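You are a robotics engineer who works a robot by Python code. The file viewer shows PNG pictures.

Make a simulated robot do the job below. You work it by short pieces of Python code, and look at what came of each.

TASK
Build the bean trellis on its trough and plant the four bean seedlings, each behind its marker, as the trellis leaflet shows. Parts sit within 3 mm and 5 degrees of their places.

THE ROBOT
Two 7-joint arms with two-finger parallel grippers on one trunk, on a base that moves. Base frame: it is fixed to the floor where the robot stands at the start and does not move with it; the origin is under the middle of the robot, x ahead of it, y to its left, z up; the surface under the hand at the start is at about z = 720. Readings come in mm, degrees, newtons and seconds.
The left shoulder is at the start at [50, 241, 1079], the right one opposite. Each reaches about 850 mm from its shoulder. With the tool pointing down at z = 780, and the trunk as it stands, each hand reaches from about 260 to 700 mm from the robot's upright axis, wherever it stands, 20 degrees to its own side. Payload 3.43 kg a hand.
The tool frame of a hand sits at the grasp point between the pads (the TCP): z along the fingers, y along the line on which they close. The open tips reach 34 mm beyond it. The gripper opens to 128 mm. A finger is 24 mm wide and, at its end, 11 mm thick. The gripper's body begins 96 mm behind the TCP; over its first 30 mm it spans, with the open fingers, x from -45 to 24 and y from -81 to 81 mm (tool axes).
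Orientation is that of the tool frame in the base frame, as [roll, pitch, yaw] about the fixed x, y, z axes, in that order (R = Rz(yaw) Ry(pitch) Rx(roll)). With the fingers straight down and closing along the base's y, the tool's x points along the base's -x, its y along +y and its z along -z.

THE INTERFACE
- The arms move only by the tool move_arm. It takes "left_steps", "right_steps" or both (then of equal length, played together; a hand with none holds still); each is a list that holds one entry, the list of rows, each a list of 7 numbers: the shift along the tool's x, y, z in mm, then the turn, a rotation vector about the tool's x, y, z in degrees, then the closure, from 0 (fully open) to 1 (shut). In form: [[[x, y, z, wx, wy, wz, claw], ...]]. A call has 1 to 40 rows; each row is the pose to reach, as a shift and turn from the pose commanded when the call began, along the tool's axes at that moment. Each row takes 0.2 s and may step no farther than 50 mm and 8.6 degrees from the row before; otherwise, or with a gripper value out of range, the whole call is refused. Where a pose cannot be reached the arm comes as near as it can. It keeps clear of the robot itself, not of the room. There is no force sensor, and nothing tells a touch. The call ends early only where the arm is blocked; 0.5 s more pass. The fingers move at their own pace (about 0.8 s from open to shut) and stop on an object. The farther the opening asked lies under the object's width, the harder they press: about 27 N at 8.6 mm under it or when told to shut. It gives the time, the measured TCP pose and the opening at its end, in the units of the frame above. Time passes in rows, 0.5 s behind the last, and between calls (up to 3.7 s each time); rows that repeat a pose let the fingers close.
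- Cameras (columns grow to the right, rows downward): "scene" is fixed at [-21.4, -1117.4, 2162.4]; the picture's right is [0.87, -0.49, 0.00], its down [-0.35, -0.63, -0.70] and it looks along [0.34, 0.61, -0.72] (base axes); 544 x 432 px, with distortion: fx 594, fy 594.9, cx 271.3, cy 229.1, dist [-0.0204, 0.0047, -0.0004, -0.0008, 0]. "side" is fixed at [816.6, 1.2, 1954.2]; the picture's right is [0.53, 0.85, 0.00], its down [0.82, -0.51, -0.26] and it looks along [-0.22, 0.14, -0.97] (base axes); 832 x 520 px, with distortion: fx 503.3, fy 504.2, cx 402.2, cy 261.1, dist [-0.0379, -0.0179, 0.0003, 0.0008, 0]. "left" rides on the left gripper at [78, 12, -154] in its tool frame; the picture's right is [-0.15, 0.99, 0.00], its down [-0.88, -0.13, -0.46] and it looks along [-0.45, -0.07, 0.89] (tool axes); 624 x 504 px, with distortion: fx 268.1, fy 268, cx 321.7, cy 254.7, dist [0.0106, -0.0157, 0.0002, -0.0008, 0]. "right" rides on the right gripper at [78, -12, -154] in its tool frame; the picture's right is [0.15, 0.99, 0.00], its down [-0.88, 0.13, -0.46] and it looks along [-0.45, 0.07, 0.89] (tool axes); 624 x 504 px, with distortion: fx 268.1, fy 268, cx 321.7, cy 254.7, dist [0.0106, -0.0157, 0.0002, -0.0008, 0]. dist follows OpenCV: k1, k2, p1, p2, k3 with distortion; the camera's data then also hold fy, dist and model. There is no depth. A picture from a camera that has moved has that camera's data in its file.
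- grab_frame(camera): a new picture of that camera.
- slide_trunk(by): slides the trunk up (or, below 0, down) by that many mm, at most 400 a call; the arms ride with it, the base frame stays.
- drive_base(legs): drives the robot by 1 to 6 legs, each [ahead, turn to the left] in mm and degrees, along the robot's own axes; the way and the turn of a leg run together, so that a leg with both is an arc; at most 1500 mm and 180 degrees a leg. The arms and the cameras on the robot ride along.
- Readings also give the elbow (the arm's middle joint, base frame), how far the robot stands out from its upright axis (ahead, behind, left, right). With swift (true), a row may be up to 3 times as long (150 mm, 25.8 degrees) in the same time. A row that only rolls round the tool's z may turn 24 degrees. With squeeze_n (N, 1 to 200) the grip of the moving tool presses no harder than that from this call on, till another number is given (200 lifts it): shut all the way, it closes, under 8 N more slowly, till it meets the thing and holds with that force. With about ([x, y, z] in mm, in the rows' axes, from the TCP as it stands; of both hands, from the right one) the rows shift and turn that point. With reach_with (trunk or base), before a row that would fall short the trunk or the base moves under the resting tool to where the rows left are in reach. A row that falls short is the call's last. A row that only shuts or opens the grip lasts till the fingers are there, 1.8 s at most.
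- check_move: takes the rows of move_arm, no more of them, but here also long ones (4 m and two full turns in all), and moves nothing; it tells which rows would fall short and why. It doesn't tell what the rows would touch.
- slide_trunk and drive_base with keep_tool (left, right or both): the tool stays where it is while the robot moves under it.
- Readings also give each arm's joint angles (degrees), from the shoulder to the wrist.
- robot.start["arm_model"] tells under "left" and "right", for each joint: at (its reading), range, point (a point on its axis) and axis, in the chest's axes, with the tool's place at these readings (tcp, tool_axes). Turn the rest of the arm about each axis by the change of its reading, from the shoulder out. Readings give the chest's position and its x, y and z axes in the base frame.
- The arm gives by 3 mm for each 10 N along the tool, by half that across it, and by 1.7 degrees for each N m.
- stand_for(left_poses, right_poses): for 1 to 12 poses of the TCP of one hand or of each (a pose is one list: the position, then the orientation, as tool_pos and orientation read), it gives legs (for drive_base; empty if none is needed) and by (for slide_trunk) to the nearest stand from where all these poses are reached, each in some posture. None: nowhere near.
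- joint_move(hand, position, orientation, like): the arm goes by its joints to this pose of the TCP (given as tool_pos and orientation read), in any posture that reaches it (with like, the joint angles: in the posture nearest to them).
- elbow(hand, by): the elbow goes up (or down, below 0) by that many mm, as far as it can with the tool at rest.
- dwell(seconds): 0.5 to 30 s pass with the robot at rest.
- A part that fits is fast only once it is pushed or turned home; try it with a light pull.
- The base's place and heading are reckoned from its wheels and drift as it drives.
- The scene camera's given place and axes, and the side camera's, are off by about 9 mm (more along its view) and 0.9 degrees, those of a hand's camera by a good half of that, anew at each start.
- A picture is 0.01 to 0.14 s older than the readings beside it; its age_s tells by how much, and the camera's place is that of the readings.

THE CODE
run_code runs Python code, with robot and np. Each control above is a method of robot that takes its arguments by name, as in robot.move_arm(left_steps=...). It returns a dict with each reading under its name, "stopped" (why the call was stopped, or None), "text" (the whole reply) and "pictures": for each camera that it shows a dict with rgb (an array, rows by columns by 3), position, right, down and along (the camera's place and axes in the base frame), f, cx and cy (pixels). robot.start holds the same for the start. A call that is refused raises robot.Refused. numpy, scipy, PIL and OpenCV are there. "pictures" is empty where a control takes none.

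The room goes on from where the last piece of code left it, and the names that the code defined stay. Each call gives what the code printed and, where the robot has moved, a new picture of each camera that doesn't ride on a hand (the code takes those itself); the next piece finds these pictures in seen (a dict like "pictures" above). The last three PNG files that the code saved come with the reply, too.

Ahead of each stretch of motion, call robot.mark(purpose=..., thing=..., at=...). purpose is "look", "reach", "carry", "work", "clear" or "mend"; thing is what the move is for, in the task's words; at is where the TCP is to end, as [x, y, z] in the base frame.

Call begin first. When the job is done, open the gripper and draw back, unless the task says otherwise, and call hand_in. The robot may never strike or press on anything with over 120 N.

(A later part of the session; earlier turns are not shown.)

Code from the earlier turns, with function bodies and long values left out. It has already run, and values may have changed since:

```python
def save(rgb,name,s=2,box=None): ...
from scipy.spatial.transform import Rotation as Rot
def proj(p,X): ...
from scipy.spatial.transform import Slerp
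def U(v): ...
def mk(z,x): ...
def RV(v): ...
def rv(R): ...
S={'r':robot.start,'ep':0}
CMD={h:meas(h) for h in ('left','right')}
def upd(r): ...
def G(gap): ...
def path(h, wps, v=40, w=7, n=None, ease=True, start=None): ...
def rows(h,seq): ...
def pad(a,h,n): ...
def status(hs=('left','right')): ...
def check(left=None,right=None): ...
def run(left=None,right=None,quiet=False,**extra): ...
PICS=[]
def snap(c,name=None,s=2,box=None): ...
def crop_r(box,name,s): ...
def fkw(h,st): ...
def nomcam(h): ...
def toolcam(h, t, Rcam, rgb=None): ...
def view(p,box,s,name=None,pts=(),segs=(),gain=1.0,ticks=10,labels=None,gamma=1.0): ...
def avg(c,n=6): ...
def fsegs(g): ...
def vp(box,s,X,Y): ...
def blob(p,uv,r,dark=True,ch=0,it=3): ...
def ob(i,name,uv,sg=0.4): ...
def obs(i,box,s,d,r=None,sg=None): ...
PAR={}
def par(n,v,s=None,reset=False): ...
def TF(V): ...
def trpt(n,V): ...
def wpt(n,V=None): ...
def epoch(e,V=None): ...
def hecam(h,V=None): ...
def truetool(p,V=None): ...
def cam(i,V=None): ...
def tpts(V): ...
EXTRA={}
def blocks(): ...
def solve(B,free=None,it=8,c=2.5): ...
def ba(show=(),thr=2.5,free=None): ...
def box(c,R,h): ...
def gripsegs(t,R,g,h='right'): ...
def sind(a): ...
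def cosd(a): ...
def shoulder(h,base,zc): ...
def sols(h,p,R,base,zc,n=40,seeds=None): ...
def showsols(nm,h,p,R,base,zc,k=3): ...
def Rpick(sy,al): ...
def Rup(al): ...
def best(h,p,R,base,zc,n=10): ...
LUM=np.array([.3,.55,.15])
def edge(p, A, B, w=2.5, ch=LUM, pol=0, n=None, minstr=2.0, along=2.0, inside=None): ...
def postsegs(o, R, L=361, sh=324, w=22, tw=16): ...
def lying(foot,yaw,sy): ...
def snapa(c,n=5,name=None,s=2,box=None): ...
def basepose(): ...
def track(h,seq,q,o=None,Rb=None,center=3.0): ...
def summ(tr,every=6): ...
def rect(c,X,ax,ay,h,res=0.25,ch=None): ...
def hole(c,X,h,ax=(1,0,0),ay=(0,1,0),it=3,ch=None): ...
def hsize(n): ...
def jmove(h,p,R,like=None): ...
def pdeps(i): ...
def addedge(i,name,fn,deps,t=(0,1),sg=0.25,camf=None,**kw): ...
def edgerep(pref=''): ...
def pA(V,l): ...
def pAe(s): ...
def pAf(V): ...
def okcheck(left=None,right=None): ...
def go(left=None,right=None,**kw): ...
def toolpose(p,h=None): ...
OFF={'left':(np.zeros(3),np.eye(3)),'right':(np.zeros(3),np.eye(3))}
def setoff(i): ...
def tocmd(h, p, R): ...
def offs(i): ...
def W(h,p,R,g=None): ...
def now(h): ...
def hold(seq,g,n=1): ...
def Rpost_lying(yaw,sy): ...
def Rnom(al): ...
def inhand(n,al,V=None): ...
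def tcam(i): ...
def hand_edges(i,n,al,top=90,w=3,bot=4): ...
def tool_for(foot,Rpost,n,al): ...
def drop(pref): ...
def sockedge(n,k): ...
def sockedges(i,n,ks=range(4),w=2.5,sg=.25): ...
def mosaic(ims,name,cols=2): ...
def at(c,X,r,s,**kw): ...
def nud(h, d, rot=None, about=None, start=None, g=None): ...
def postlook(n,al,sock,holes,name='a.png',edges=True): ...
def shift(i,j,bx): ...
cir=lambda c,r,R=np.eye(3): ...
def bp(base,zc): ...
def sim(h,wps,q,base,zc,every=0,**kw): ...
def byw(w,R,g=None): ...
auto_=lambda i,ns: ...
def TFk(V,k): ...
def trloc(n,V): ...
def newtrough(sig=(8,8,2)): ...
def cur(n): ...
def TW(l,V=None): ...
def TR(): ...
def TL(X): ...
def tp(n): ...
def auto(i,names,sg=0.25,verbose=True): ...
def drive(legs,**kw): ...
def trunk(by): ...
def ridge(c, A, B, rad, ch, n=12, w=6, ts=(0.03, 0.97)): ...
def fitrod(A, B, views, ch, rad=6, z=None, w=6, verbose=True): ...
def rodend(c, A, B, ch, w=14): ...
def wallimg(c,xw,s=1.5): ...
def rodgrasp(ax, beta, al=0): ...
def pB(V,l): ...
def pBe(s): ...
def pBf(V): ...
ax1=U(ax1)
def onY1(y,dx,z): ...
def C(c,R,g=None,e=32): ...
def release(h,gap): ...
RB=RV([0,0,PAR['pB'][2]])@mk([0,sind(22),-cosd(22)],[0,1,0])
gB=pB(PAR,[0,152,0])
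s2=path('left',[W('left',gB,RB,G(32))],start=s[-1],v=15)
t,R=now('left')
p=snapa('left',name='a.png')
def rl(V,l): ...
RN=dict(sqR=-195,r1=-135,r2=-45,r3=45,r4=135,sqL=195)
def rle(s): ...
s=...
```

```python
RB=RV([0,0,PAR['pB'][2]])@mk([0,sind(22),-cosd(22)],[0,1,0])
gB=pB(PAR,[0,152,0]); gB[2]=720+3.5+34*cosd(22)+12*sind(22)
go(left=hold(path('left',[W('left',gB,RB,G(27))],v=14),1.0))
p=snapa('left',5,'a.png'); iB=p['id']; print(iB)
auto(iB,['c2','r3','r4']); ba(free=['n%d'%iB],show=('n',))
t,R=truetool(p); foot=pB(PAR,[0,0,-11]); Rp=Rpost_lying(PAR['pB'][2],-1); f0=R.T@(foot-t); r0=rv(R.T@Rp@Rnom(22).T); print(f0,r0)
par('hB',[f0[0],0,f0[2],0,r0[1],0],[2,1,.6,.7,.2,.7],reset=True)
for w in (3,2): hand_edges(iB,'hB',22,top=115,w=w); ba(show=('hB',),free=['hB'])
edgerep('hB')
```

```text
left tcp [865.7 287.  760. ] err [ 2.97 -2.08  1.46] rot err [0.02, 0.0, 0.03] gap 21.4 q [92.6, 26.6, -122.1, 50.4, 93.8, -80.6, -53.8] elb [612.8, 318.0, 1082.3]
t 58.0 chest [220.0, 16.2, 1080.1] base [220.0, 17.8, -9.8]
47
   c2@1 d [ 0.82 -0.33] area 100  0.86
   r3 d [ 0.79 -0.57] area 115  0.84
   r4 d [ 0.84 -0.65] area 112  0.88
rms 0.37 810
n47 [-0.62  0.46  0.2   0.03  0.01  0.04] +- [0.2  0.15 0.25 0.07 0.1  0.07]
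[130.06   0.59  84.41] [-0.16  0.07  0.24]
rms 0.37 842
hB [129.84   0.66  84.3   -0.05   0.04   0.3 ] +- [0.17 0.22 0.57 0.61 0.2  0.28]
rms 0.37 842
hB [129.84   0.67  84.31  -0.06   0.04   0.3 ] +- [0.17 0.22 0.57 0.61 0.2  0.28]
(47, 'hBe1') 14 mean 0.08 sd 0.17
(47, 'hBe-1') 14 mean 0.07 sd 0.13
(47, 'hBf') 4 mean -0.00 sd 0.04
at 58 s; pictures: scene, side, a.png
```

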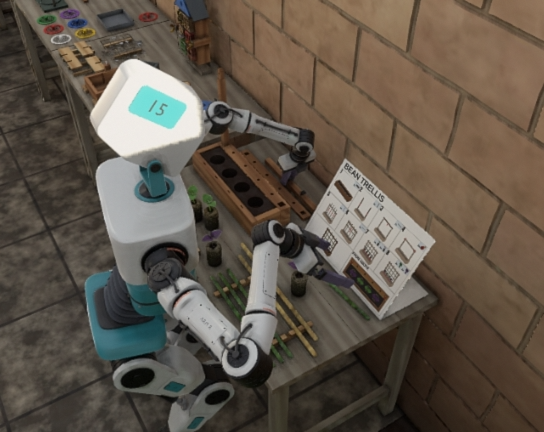

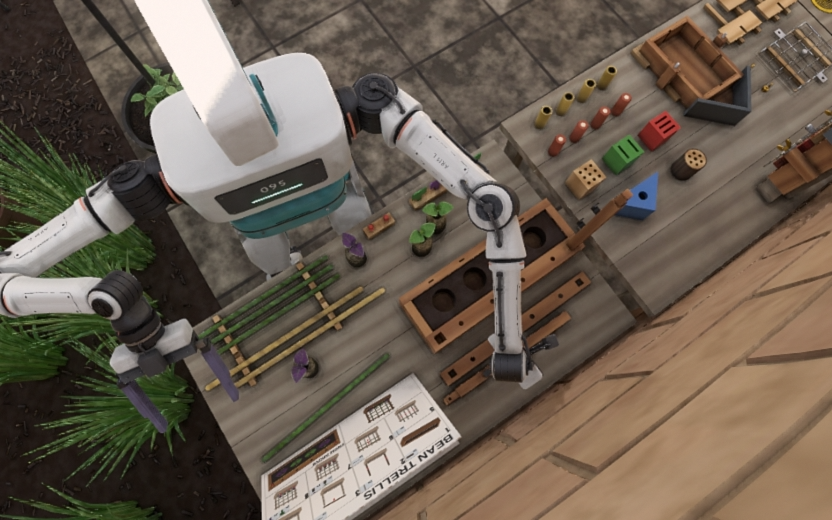

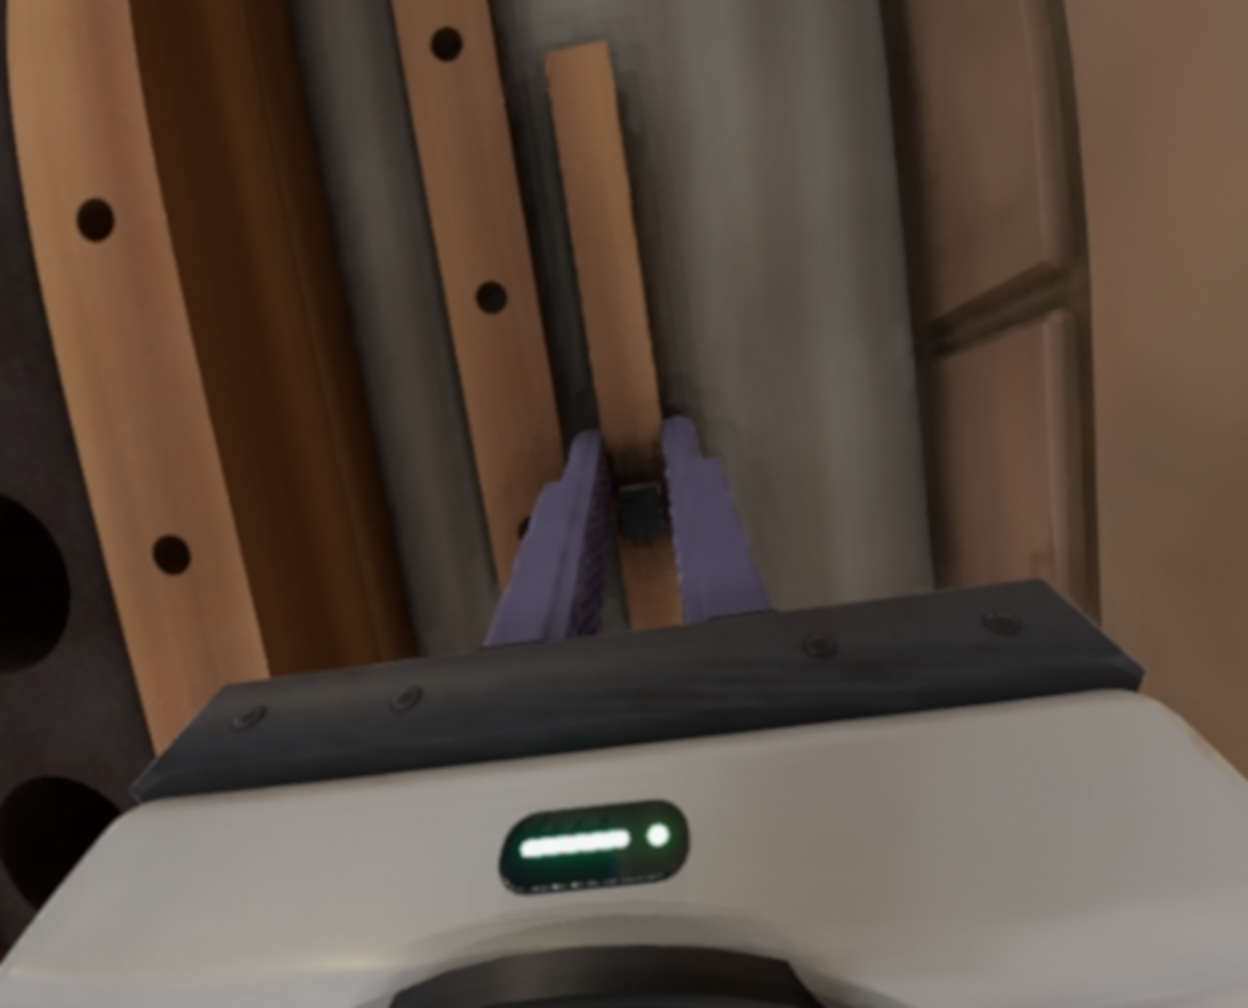

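```python
pv,Rv=tool_for(tp('sockR')+[0,0,8],TR(),'hB',22)
robot.mark(purpose='carry',thing='rear post to the right socket',at=(pv+[0,0,-58]).round().tolist())
setoff(iB); off=OFF['left']
trunk(145)
t,R=now('left')
Rmid=Slerp([0,1],Rot.from_matrix([R,Rv]))([.3,.9]).as_matrix()
s=path('left',[W('left',[815,255,975],Rmid[0]),W('left',pv+[12,12,40],Rmid[1]),W('left',pv,Rv)],v=34,w=6.5)
print(len(s),pv,okcheck(s)); summ(track('left',s,np.array(S['r']['left_joint angles'])),3)
o,Rp=inhand('hB',22)
for x in s[::2]: print(x[0]+x[1]@o, x[0]+x[1]@(o+Rp@[0,0,366]))
```

```text
stopped: None dz 146.30000000000018
left tcp [865.2 287.9 902.8] err [ 2.47 -1.18 -2.04] rot err [0.02, 0.0, 0.03] gap 21.3 q [92.6, 26.3, -122.9, 50.2, 94.5, -80.1, -53.8] elb [611.4, 318.6, 1229.7]
right tcp [ 616.2 -326.5 1179.1] err [ 0.42 -2.36 -2.2 ] rot err [0.13, -0.02, -0.05] gap 128.0 q [111.8, 74.5, -84.8, 137.7, -108.1, 81.0, -116.8] elb [274.1, -534.2, 1266.9]
t 60.3 chest [221.2, 17.7, 1226.4] base [217.7, 20.3, -9.8]
20 [718.   134.8  959.76] True
  max err 0.2 min margin 6 min elbow z 1064
      [  95.   31. -121.   58.   92.  -80.  -48.] [ 607.  342. 1239.] 0.0
      [ 100.   47. -112.   83.   85.  -77.  -25.] [ 569.  418. 1258.] 0.0
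      [  97.   58. -104.  102.   75.  -72.   -2.] [ 532.  465. 1245.] 0.2
      [ 90.  65. -97. 118.  59. -69.  24.] [ 506.  489. 1224.] 0.2
      [ 79.  65. -91. 130.  37. -72.  53.] [ 501.  491. 1197.] 0.1
      [ 65.  59. -86. 137.  12. -85.  77.] [ 514.  470. 1151.] 0.2
      [ 48.  48. -86. 134. -16. -96.  92.] [ 512.  432. 1079.] 0.0
      [ 44.  46. -86. 132. -21. -97.  94.] [ 506.  427. 1064.] 0.0
[846.42 436.66 878.46] [873.78  71.99 893.25]
[814.03 418.59 888.21] [882.76  65.14 953.85]
[786.76 394.71 890.36] [ 887.61   63.75 1009.72]
[765.39 365.32 880.8 ] [ 887.54   66.96 1054.07]
[749.61 329.31 869.71] [ 881.18   72.09 1094.39]
[739.22 288.92 860.04] [ 867.85   79.28 1131.08]
[733.89 246.98 852.41] [ 847.36   89.04 1162.46]
[733.06 206.4  847.28] [ 819.93  101.67 1187.05]
[736.   170.03 844.91] [ 786.13  117.41 1203.62]
[741.53 142.9  816.45] [ 751.43  134.07 1182.21]
at 60 s; pictures: scene, side
```

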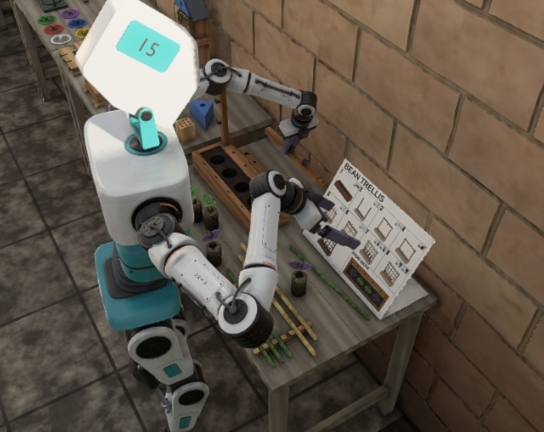

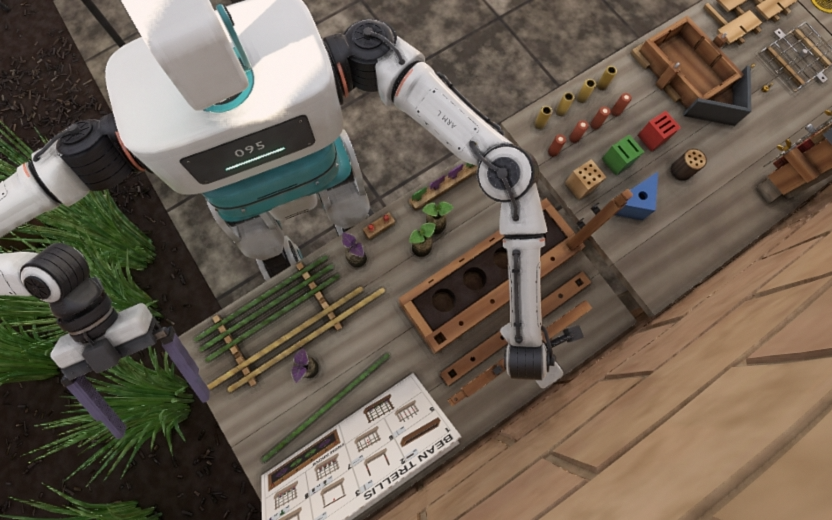

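```python
def newepoch(sig=(2,2,.3)):
    k=S['ep']; prev=PAR['ep%d'%k].copy(); S['ep']+=1; n='ep%d'%S['ep']; par(n,prev,[12,12,2])
    EXTRA[n]=([n,'ep%d'%k],lambda V,n=n,k=k:(V[n]-V['ep%d'%k])/np.array(sig))
newepoch()
OFF['left']=(np.array([1.5,-1.2,-2.0]),np.eye(3))
s=path('left',[W('left',[802,262,980],Rmid[0]),W('left',pv+[12,12,42],Rmid[1]),W('left',pv+[0,0,1],Rv)],v=34,w=6.5)
go(s)
p=snapa('left',name='a.png'); print(p['id']); snapa('side',6); snapa('scene',6)
```

```text
left tcp [716.3 134.7 962.9] err [ 2.87 -1.61  0.14] rot err [-0.04, 0.04, 0.1] gap 21.3 q [77.3, 40.7, -120.2, 132.1, -5.8, -102.1, 118.1] elb [577.2, 391.4, 1164.6]
t 64.8 chest [219.5, 16.8, 1227.9] base [217.6, 20.3, -9.8]
48
at 65 s; pictures: scene, side, a.png
```

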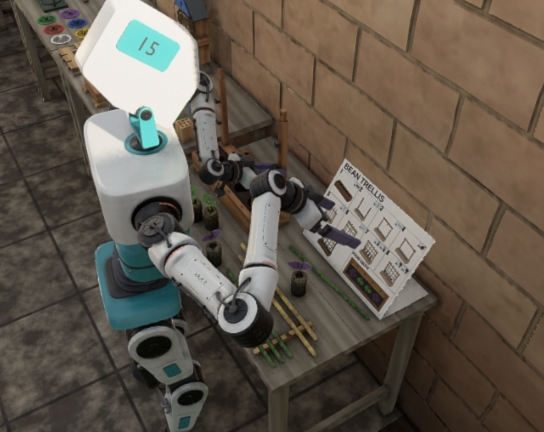

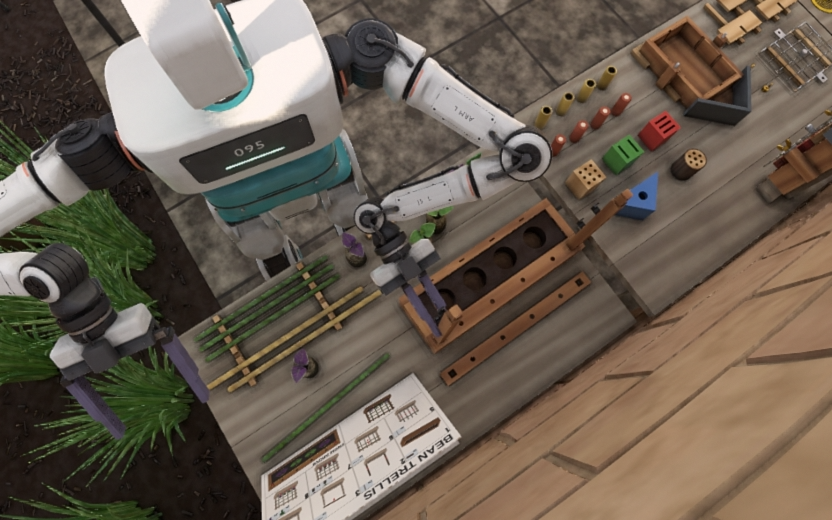

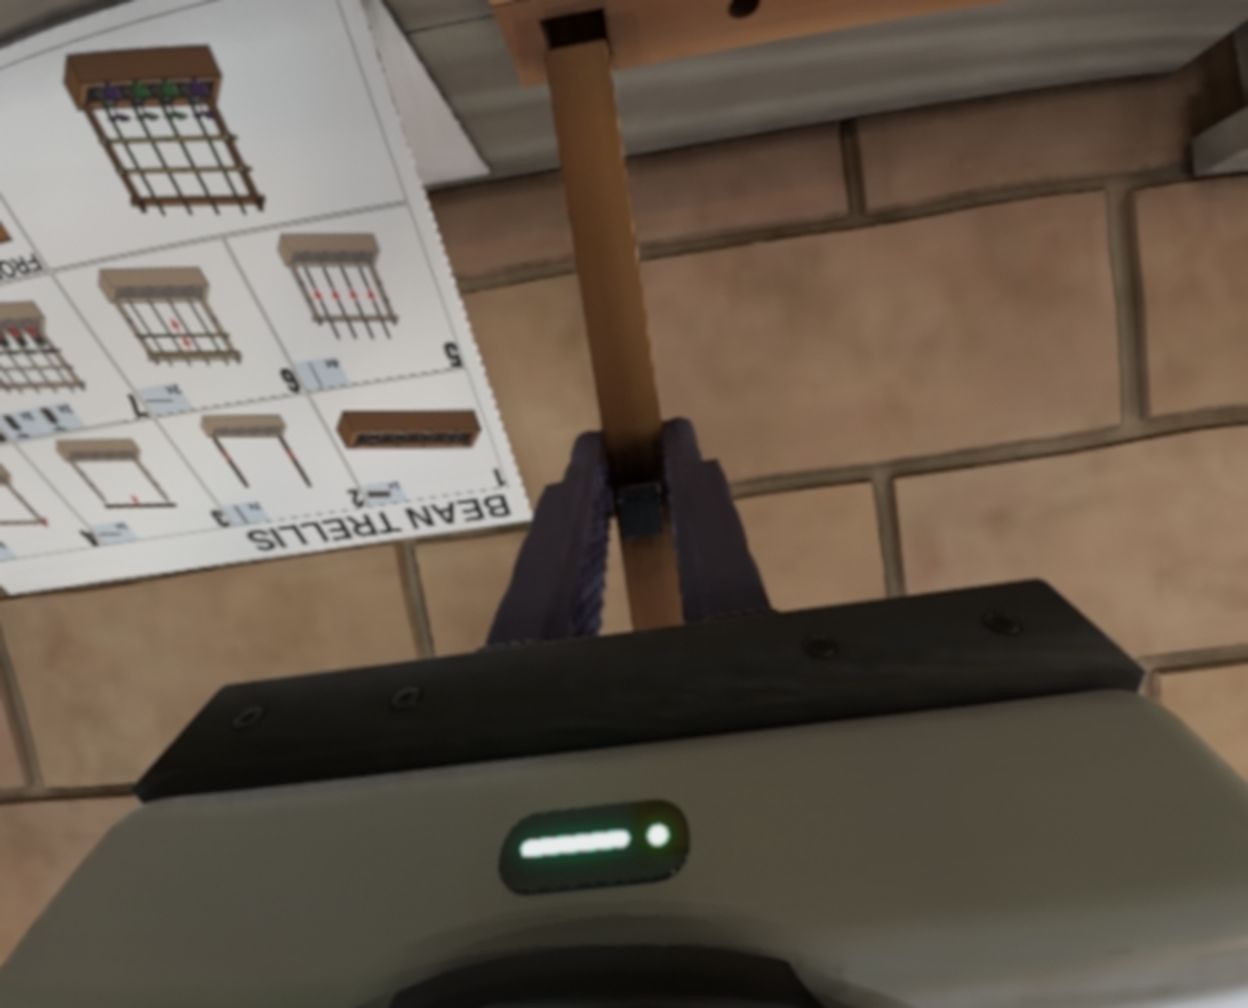

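```python
def sockedge(n,k,t=(.15,.85)):
    kk=S['te']
    def fn(V):
        o=wpt('%s@%d'%(n,kk),V); R=TFk(V,kk)[1]; h=V['sw'][0]/2; a=[(-1,-1),(-1,1),(1,1),(1,-1)]
        A=np.array([*a[k],0.]); B=np.array([*a[(k+1)%4],0.]); return o+R@(h*(A+(B-A)*t[0])),o+R@(h*(A+(B-A)*t[1]))
    return fn
def sockedges(i,n,spec,w=2.5,sg=.25):
    for k,t in spec.items():
        A,B=sockedge(n,k)(PAR); addedge(i,n+str(k),sockedge(n,k,t),['tr','trb','sw','tp%d'%S['te']],pol=-1,ch=np.array([1,.3,0]),inside=U(tp(n)-(A+B)/2)*.5,w=w,sg=sg,n=3)
print('hook shift',shift(iB,48,(309,238,333,272)))
ob(48,'lTL',(266,260),.6)
for w in (4,2):
    sockedges(48,'sockR',{0:(.15,.85),1:(.15,.45),3:(.55,.85)},w=w)
    ba(free=['n48','ep2'],show=('n48','ep2') if w==2 else ())
def rep(i,n,al,sock):
    t,R=truetool(PICS[i]); o,Rp=inhand(n,al); foot=t+R@o; Rw=R@Rp
    print('foot rel socket',TR().T@(foot-tp(sock)),'tilt',rv(Rw@TR().T)); return foot,Rw
foot,Rw=rep(48,'hB',22,'sockR')
sg=postsegs(foot,Rw,L=366,sh=332)+[{'s':s,'c':(255,0,0,200)} for s in box(tp('sockR'),TR(),[11.15,11.15,0])]
mosaic([at(cam(48),foot,25,14,segs=sg,gamma=.8),at(cam(48),foot,25,14,gamma=.8),at(cam(49),foot+Rw@[0,0,230],25,14,segs=sg,gamma=.8),at(cam(49),foot+Rw@[0,0,230],25,14,gamma=.8)],'a.png')
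mosaic([at(cam(50),foot+Rw@[0,0,280],35,10,segs=sg,gamma=.8),at(cam(50),foot+Rw@[0,0,280],35,10,gamma=.8)],'b.png')
```

```text
hook shift (np.float64(1.0), np.float64(0.0), 0.72)
rms 0.37 856
rms 0.37 856
ep2 [ 4.51  0.27 -0.15] +- [1.   0.84 0.19]
n48 [ 0.06 -0.01 -0.67 -0.    0.05  0.02] +- [0.67 0.66 0.48 0.09 0.09 0.1 ]
foot rel socket [ 1.35 -0.33  9.62] tilt [-0.01  0.03  0.22]
at 65 s; pictures: a.png, b.png
```

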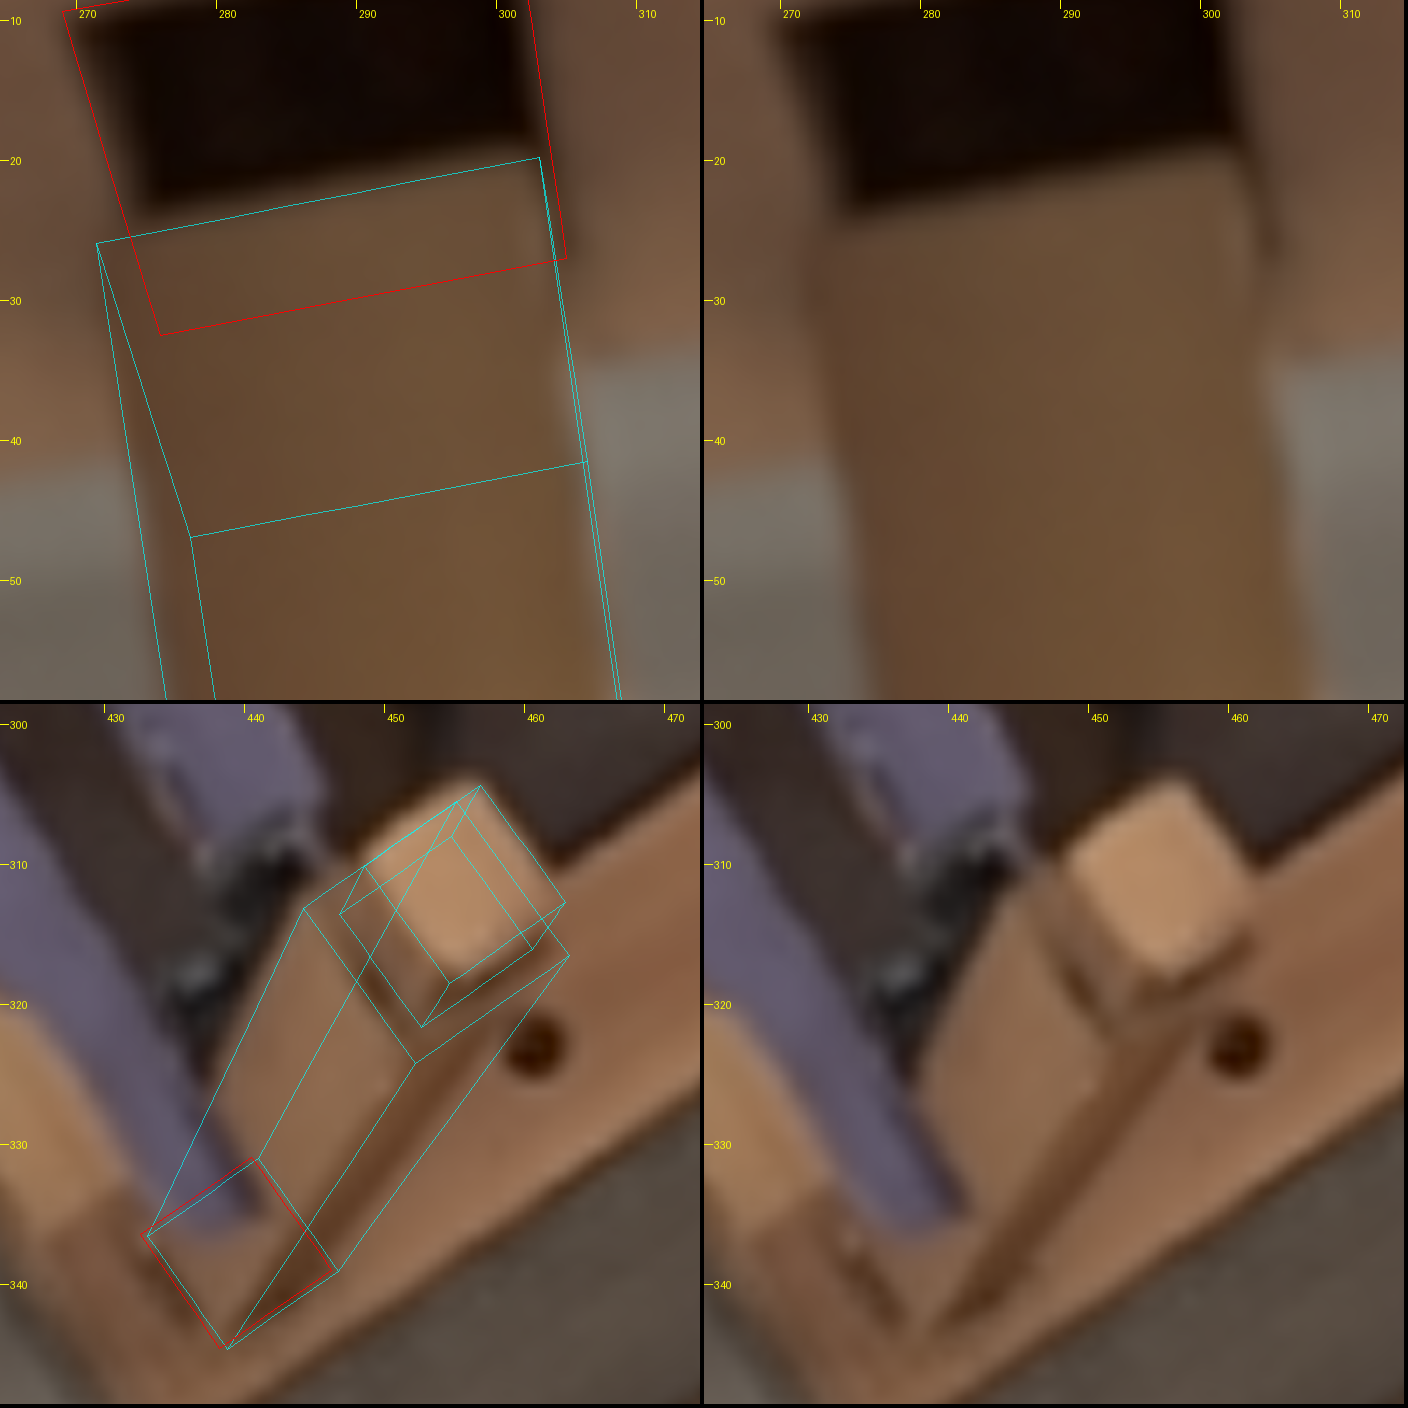

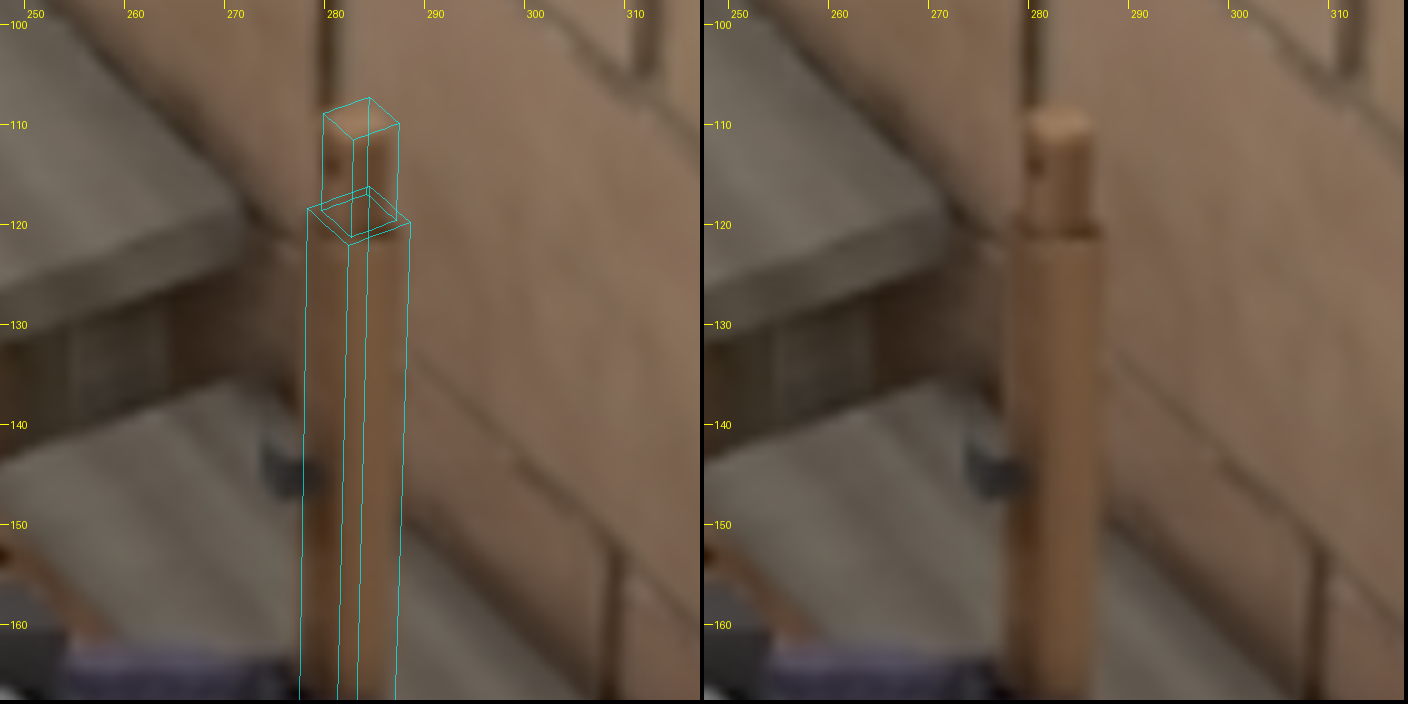

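```python
par('ten',[14.5,366],[1,2])
def heldw(i,n,al,V):
    t,R=truetool(PICS[i],V); o,Rp=inhand(n,al,V); return t+R@o,R@Rp
def topedges(iside,posefn,deps,tag,w=2,ks=range(4)):
    a=[(-1,-1),(-1,1),(1,1),(1,-1)]
    for k in ks:
        def fn(V,k=k):
            o,R=posefn(V); h=V['ten'][0]/2; A=np.array([*a[k],0.]); B=np.array([*a[(k+1)%4],0.]); z=np.array([0,0,V['ten'][1]])
            return o+R@(h*(A*.8+B*.2)+z),o+R@(h*(A*.2+B*.8)+z)
        A,B=fn(PAR); o,R=posefn(PAR)
        addedge(iside,tag+str(k),fn,deps+['ten'],pol=1,ch=LUM,inside=U(o+R@[0,0,PAR['ten'][1]]-(A+B)/2)*.5,w=w,n=2,sg=.2)
par('hB2',PAR['hB'].copy(),[.7,.3,.7,.3,.25,.3],reset=True)
def footedge(i,n,al,w=3):
    def ft(V):
        o,R=inhand(n,al,V); hw=V['pdim'][0]/2; return o+R@[-hw,-5,0],o+R@[-hw,8,0]
    o,R=inhand(n,al); addedge(i,n+'f',ft,[n,'pdim'],camf=tcam(i),pol=1,ch=np.array([1,0,-.3]),inside=R@[0,0,1],w=w)
for w in (2.5,1.5):
    topedges(49,lambda V:heldw(48,'hB2',22,V),['hB2']+pdeps(48),'tB',w=w); footedge(48,'hB2',22)
    ba(free=['hB2','n48','ep2','ten'],show=('hB2','n48','ep2','ten') if w<2 else ())
edgerep('tB'); foot,Rw=rep(48,'hB2',22,'sockR')
d=tp('sockR')+[0,0,2.5]-foot; rot=rv(TR()@Rw.T); print(d,rot)
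o,Rp=inhand('hB2',22)
go(left=path('left',[nud('left',d,rot=rot,about=o)],v=4))
p=snapa('left'); i=p['id']; snapa('side',6)
auto(i,['c1']); ob(i,'lTL',blob(p,proj(cam(i),wpt('lTL')),1) if False else proj(cam(i),wpt('lTL')),3)
for w in (3,2):
    sockedges(i,'sockR',{0:(.15,.85)},w=w); topedges(i+1,lambda V,i=i:heldw(i,'hB2',22,V),['hB2']+pdeps(i),'tB',w=2); ba(free=['n%d'%i])
foot,Rw=rep(i,'hB2',22,'sockR')
sg=postsegs(foot,Rw,L=366,sh=332)+[{'s':s,'c':(255,0,0,200)} for s in box(tp('sockR'),TR(),[11.15,11.15,0])]
mosaic([at(cam(i),foot,25,14,segs=sg,gamma=.8),at(cam(i),foot,25,14,gamma=.8),at(cam(i+1),foot+Rw@[0,0,230],25,14,segs=sg,gamma=.8),at(cam(i+1),foot+Rw@[0,0,230],25,14,gamma=.8)],'a.png')
```

```text
rms 0.41 867
rms 0.4 867
ep2 [ 4.43  0.26 -0.14] +- [0.97 0.83 0.19]
n48 [ 0.05 -0.01 -0.62 -0.    0.05  0.02] +- [0.67 0.66 0.46 0.09 0.09 0.1 ]
ten [ 16.98 366.23] +- [0.22 1.96]
hB2 [130.25   0.66  84.13  -0.07  -0.     0.27] +- [0.17 0.3  0.65 0.28 0.14 0.15]
(49, 'tB0') 2 mean 0.39 sd 0.00
(49, 'tB1') 2 mean -0.32 sd 0.03
(49, 'tB2') 2 mean 0.38 sd 0.09
(49, 'tB3') 2 mean -0.32 sd 0.01
foot rel socket [ 0.97 -0.33  9.35] tilt [-0.03 -0.02  0.25]
[-0.99  0.29 -6.85] [ 0.03  0.02 -0.25]
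left tcp [714.8 134.4 955.9] err [ 2.3  -2.24 -0.03] rot err [-0.03, -0.08, -0.06] gap 21.3 q [76.5, 40.5, -120.5, 131.5, -6.5, -102.0, 118.4] elb [577.4, 388.1, 1158.9]
t 65.7 chest [219.6, 16.7, 1227.7] base [217.6, 20.3, -9.8]
   c1@1 out
rms 0.42 880
rms 0.42 880
foot rel socket [-0.43 -0.11  2.81] tilt [0.05 0.05 0.07]
at 66 s; pictures: scene, side, a.png
```

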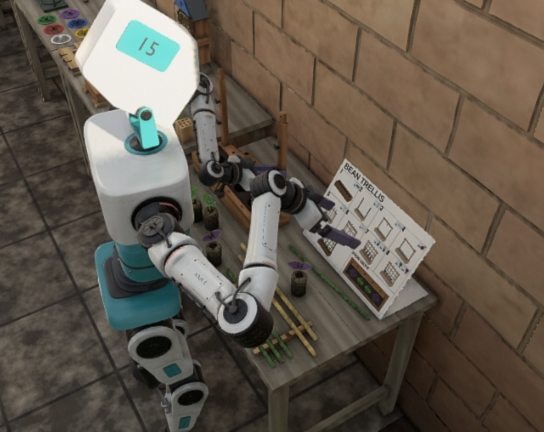

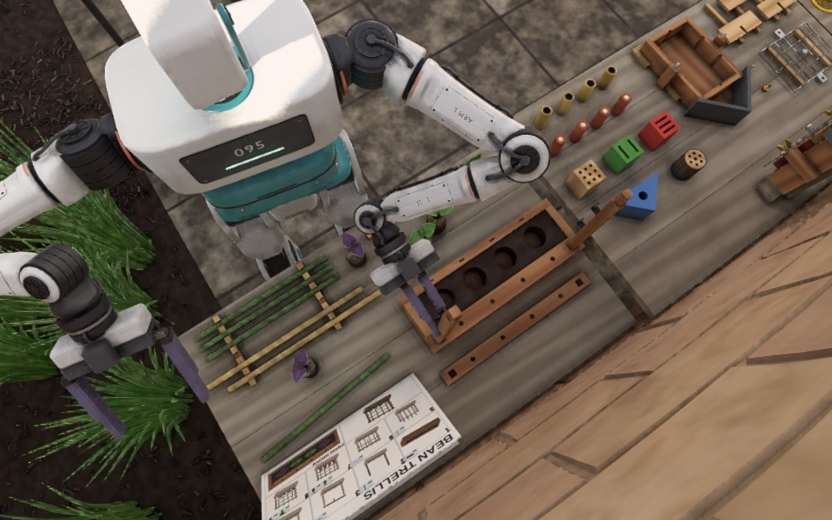

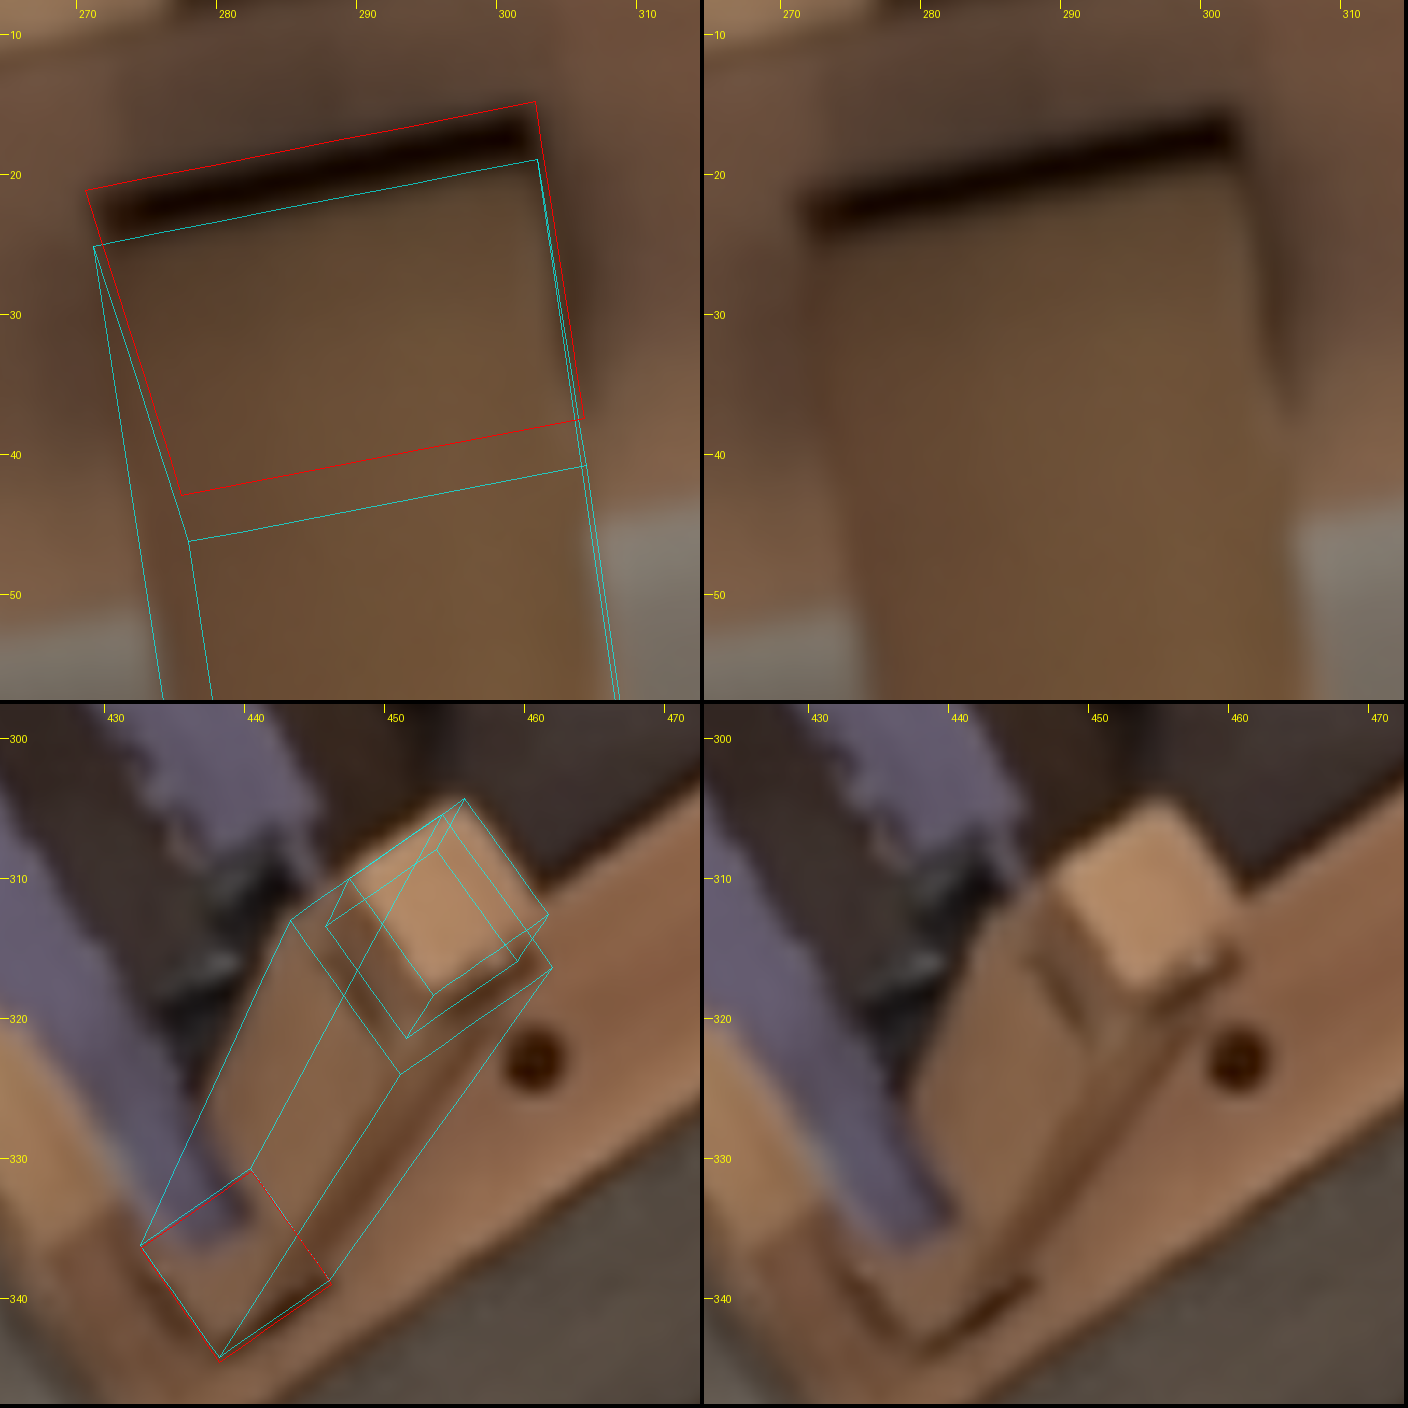

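```python
a=nud('left',TR()@[.6,.1,-1.2]); b=nud('left',TR()@[.6,.1,-3.5]); c=nud('left',TR()@[.6,.1,-6])
go(left=[a,b,c])
p=snapa('left',4); i=p['id']; print('hook',shift(51,i,(309,238,333,272)),'trough',shift(51,i,(350,3,395,35)),'lag',toolpose(p)[0]-CMD['left'][0],PICS[51]['tp'][0]-PICS[51]['cmd']['left'][0])
mosaic([view(p,(255,0,400,70),8,gamma=.8),view(PICS[51],(255,0,400,70),8,gamma=.8)],'a.png',1)
```

```text
left tcp [715.6 136.  949.9] err [ 2.51 -0.77 -0.03] rot err [-0.06, -0.28, 0.15] gap 21.3 q [75.7, 40.4, -121.0, 130.6, -7.7, -101.6, 118.9] elb [577.9, 387.9, 1159.4]
t 66.8 chest [219.5, 16.6, 1227.7] base [217.7, 20.3, -9.8]
Traceback (most recent call last):
  File "code64", line 4, in <module>
    p=snapa('left',4); i=p['id']; print('hook',shift(51,i,(309,238,333,272)),'trough',shift(51,i,(350,3,395,35)),'lag',toolpose(p)[0]-CMD['left'][0],PICS[51]['tp'][0]-PICS[51]['cmd']['left'][0])
                                                                                      ~~~~~^^^^^^^^^^^^^^^^^^^^^
  File "code35", line 5, in shift
    T=cv2.resize(a[y0:y1,x0:x1],None,fx=s,fy=s,interpolation=cv2.INTER_CUBIC); I=cv2.resize(b[y0-m:y1+m,x0-m:x1+m],None,fx=s,fy=s,interpolation=cv2.INTER_CUBIC)
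                                                                                 ~~~~~~~~~~^^^^^^^^^^^^^^^^^^^^^^^^^^^^^^^^^^^^^^^^^^^^^^^^^^^^^^^^^^^^^^^^^^^^^
cv2.error: OpenCV(4.12.0) /io/opencv/modules/imgproc/src/resize.cpp:4208: error: (-215:Assertion failed) !ssize.empty() in function 'resize'
at 67 s; pictures: scene, side
```

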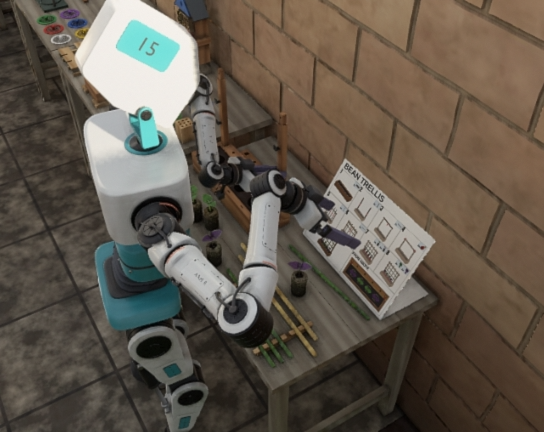

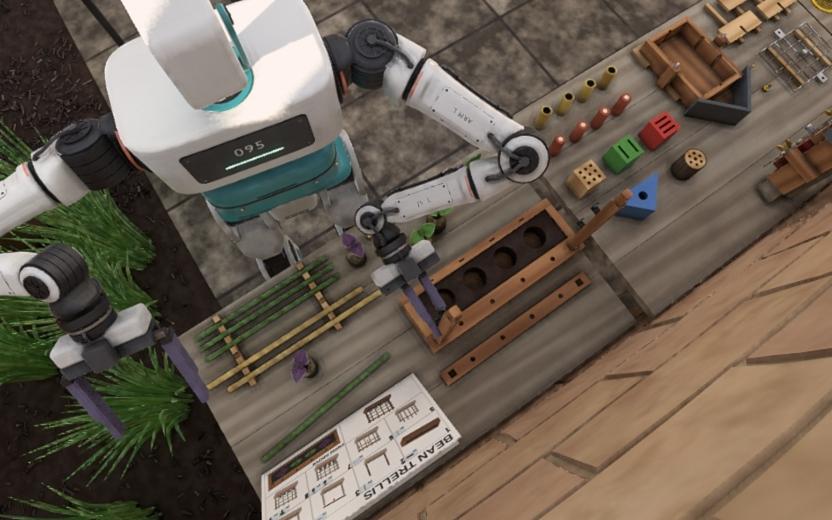

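```python
i=len(PICS)-1; p=PICS[i]
print(i,'hook',shift(51,i,(309,238,333,272)),'lag',toolpose(p)[0]-CMD['left'][0],PICS[51]['tp'][0]-PICS[51]['cmd']['left'][0])
auto(i,['c1']); ba(free=['n%d'%i]); rep(i,'hB2',22,'sockR')
mosaic([view(p,(255,0,400,70),8,gamma=.8),view(PICS[51],(255,0,400,70),8,gamma=.8)],'a.png',1)
```

```text
53 hook (np.float64(-0.25), np.float64(0.25), 0.97) lag [ 2.05 -1.29  0.13] [ 1.79 -2.03  0.07]
   c1@1 d [ 0.25 -0.2 ] area 94  0.90
rms 0.42 882
foot rel socket [ 1.44  0.78 -1.98] tilt [-0.03 -0.3   0.1 ]
at 67 s; pictures: a.png
```

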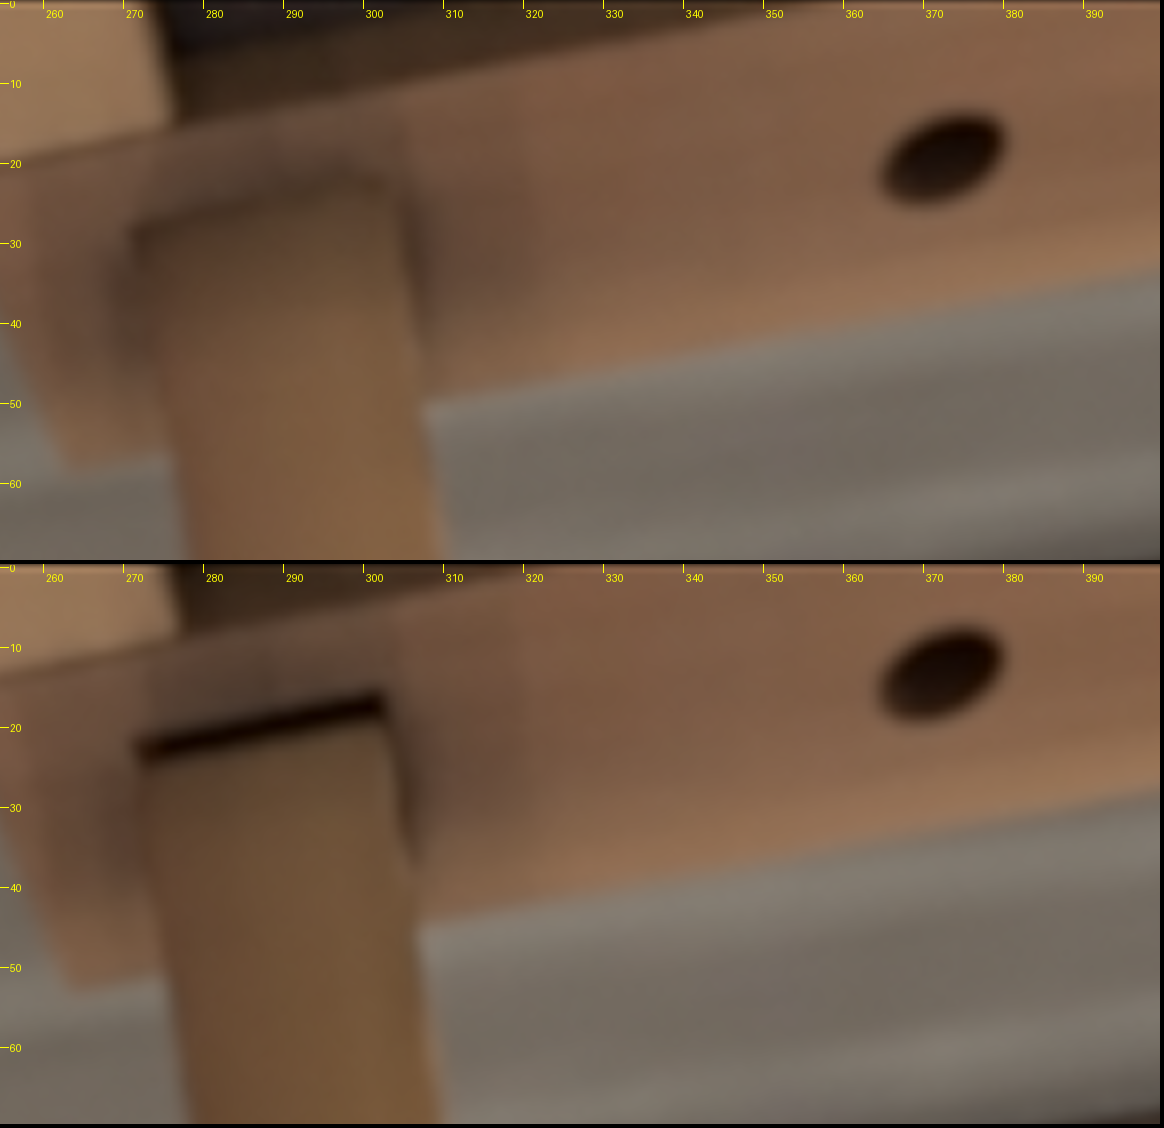

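```python
robot.mark(purpose='work',thing='press the rear post into the right socket',at=(now('left')[0]+[0,0,-48]).round().tolist())
go(left=path('left',[nud('left',TR()@[-.3,-.3,-14])],v=5))
p=snapa('left',3); i=p['id']; sh=shift(51,i,(309,238,333,272)); lag=toolpose(p)[0]-CMD['left'][0]; print('hook',sh,'lag',lag)
if abs(sh[1])<1.1 and lag[2]<2:
    go(left=hold(path('left',[nud('left',[0,0,-36])],v=8),1.0))
    p=snapa('left',3); i=p['id']; print('hook',shift(51,i,(309,238,333,272)),'lag',toolpose(p)[0]-CMD['left'][0])
    auto(i,['c1','c2']); ba(free=['n%d'%i]); rep(i,'hB2',22,'sockR'); save(p['rgb'],'a.png',2)
```

```text
left tcp [715.2 135.7 936.7] err [ 2.39 -0.75  0.77] rot err [0.17, -0.27, 0.2] gap 21.3 q [73.7, 39.6, -121.5, 128.4, -9.2, -101.2, 119.7] elb [576.1, 385.4, 1149.1]
t 68.1 chest [219.7, 16.8, 1227.6] base [217.6, 20.3, -9.8]
hook (np.float64(-0.25), np.float64(0.0), 0.95) lag [ 2.55 -0.91  0.08]
left tcp [714.7 134.5 900.7] err [ 1.89 -1.95  0.77] rot err [0.03, -0.48, 0.03] gap 21.3 q [69.6, 38.1, -122.5, 123.5, -12.7, -99.6, 121.9] elb [571.3, 381.4, 1129.1]
t 69.6 chest [219.7, 16.5, 1224.1] base [217.6, 20.3, -9.8]
hook (np.float64(0.0), np.float64(0.0), 0.97) lag [ 2.49 -1.88  1.25]
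   c1@1 d [-0.69 -0.53] area 88  0.87
   c2@1 d [-0.91 -1.36] area 90  0.84
rms 0.42 886
foot rel socket [  1.72   0.25 -50.22] tilt [ 0.11 -0.46  0.11]
at 70 s; pictures: scene, side, a.png
```

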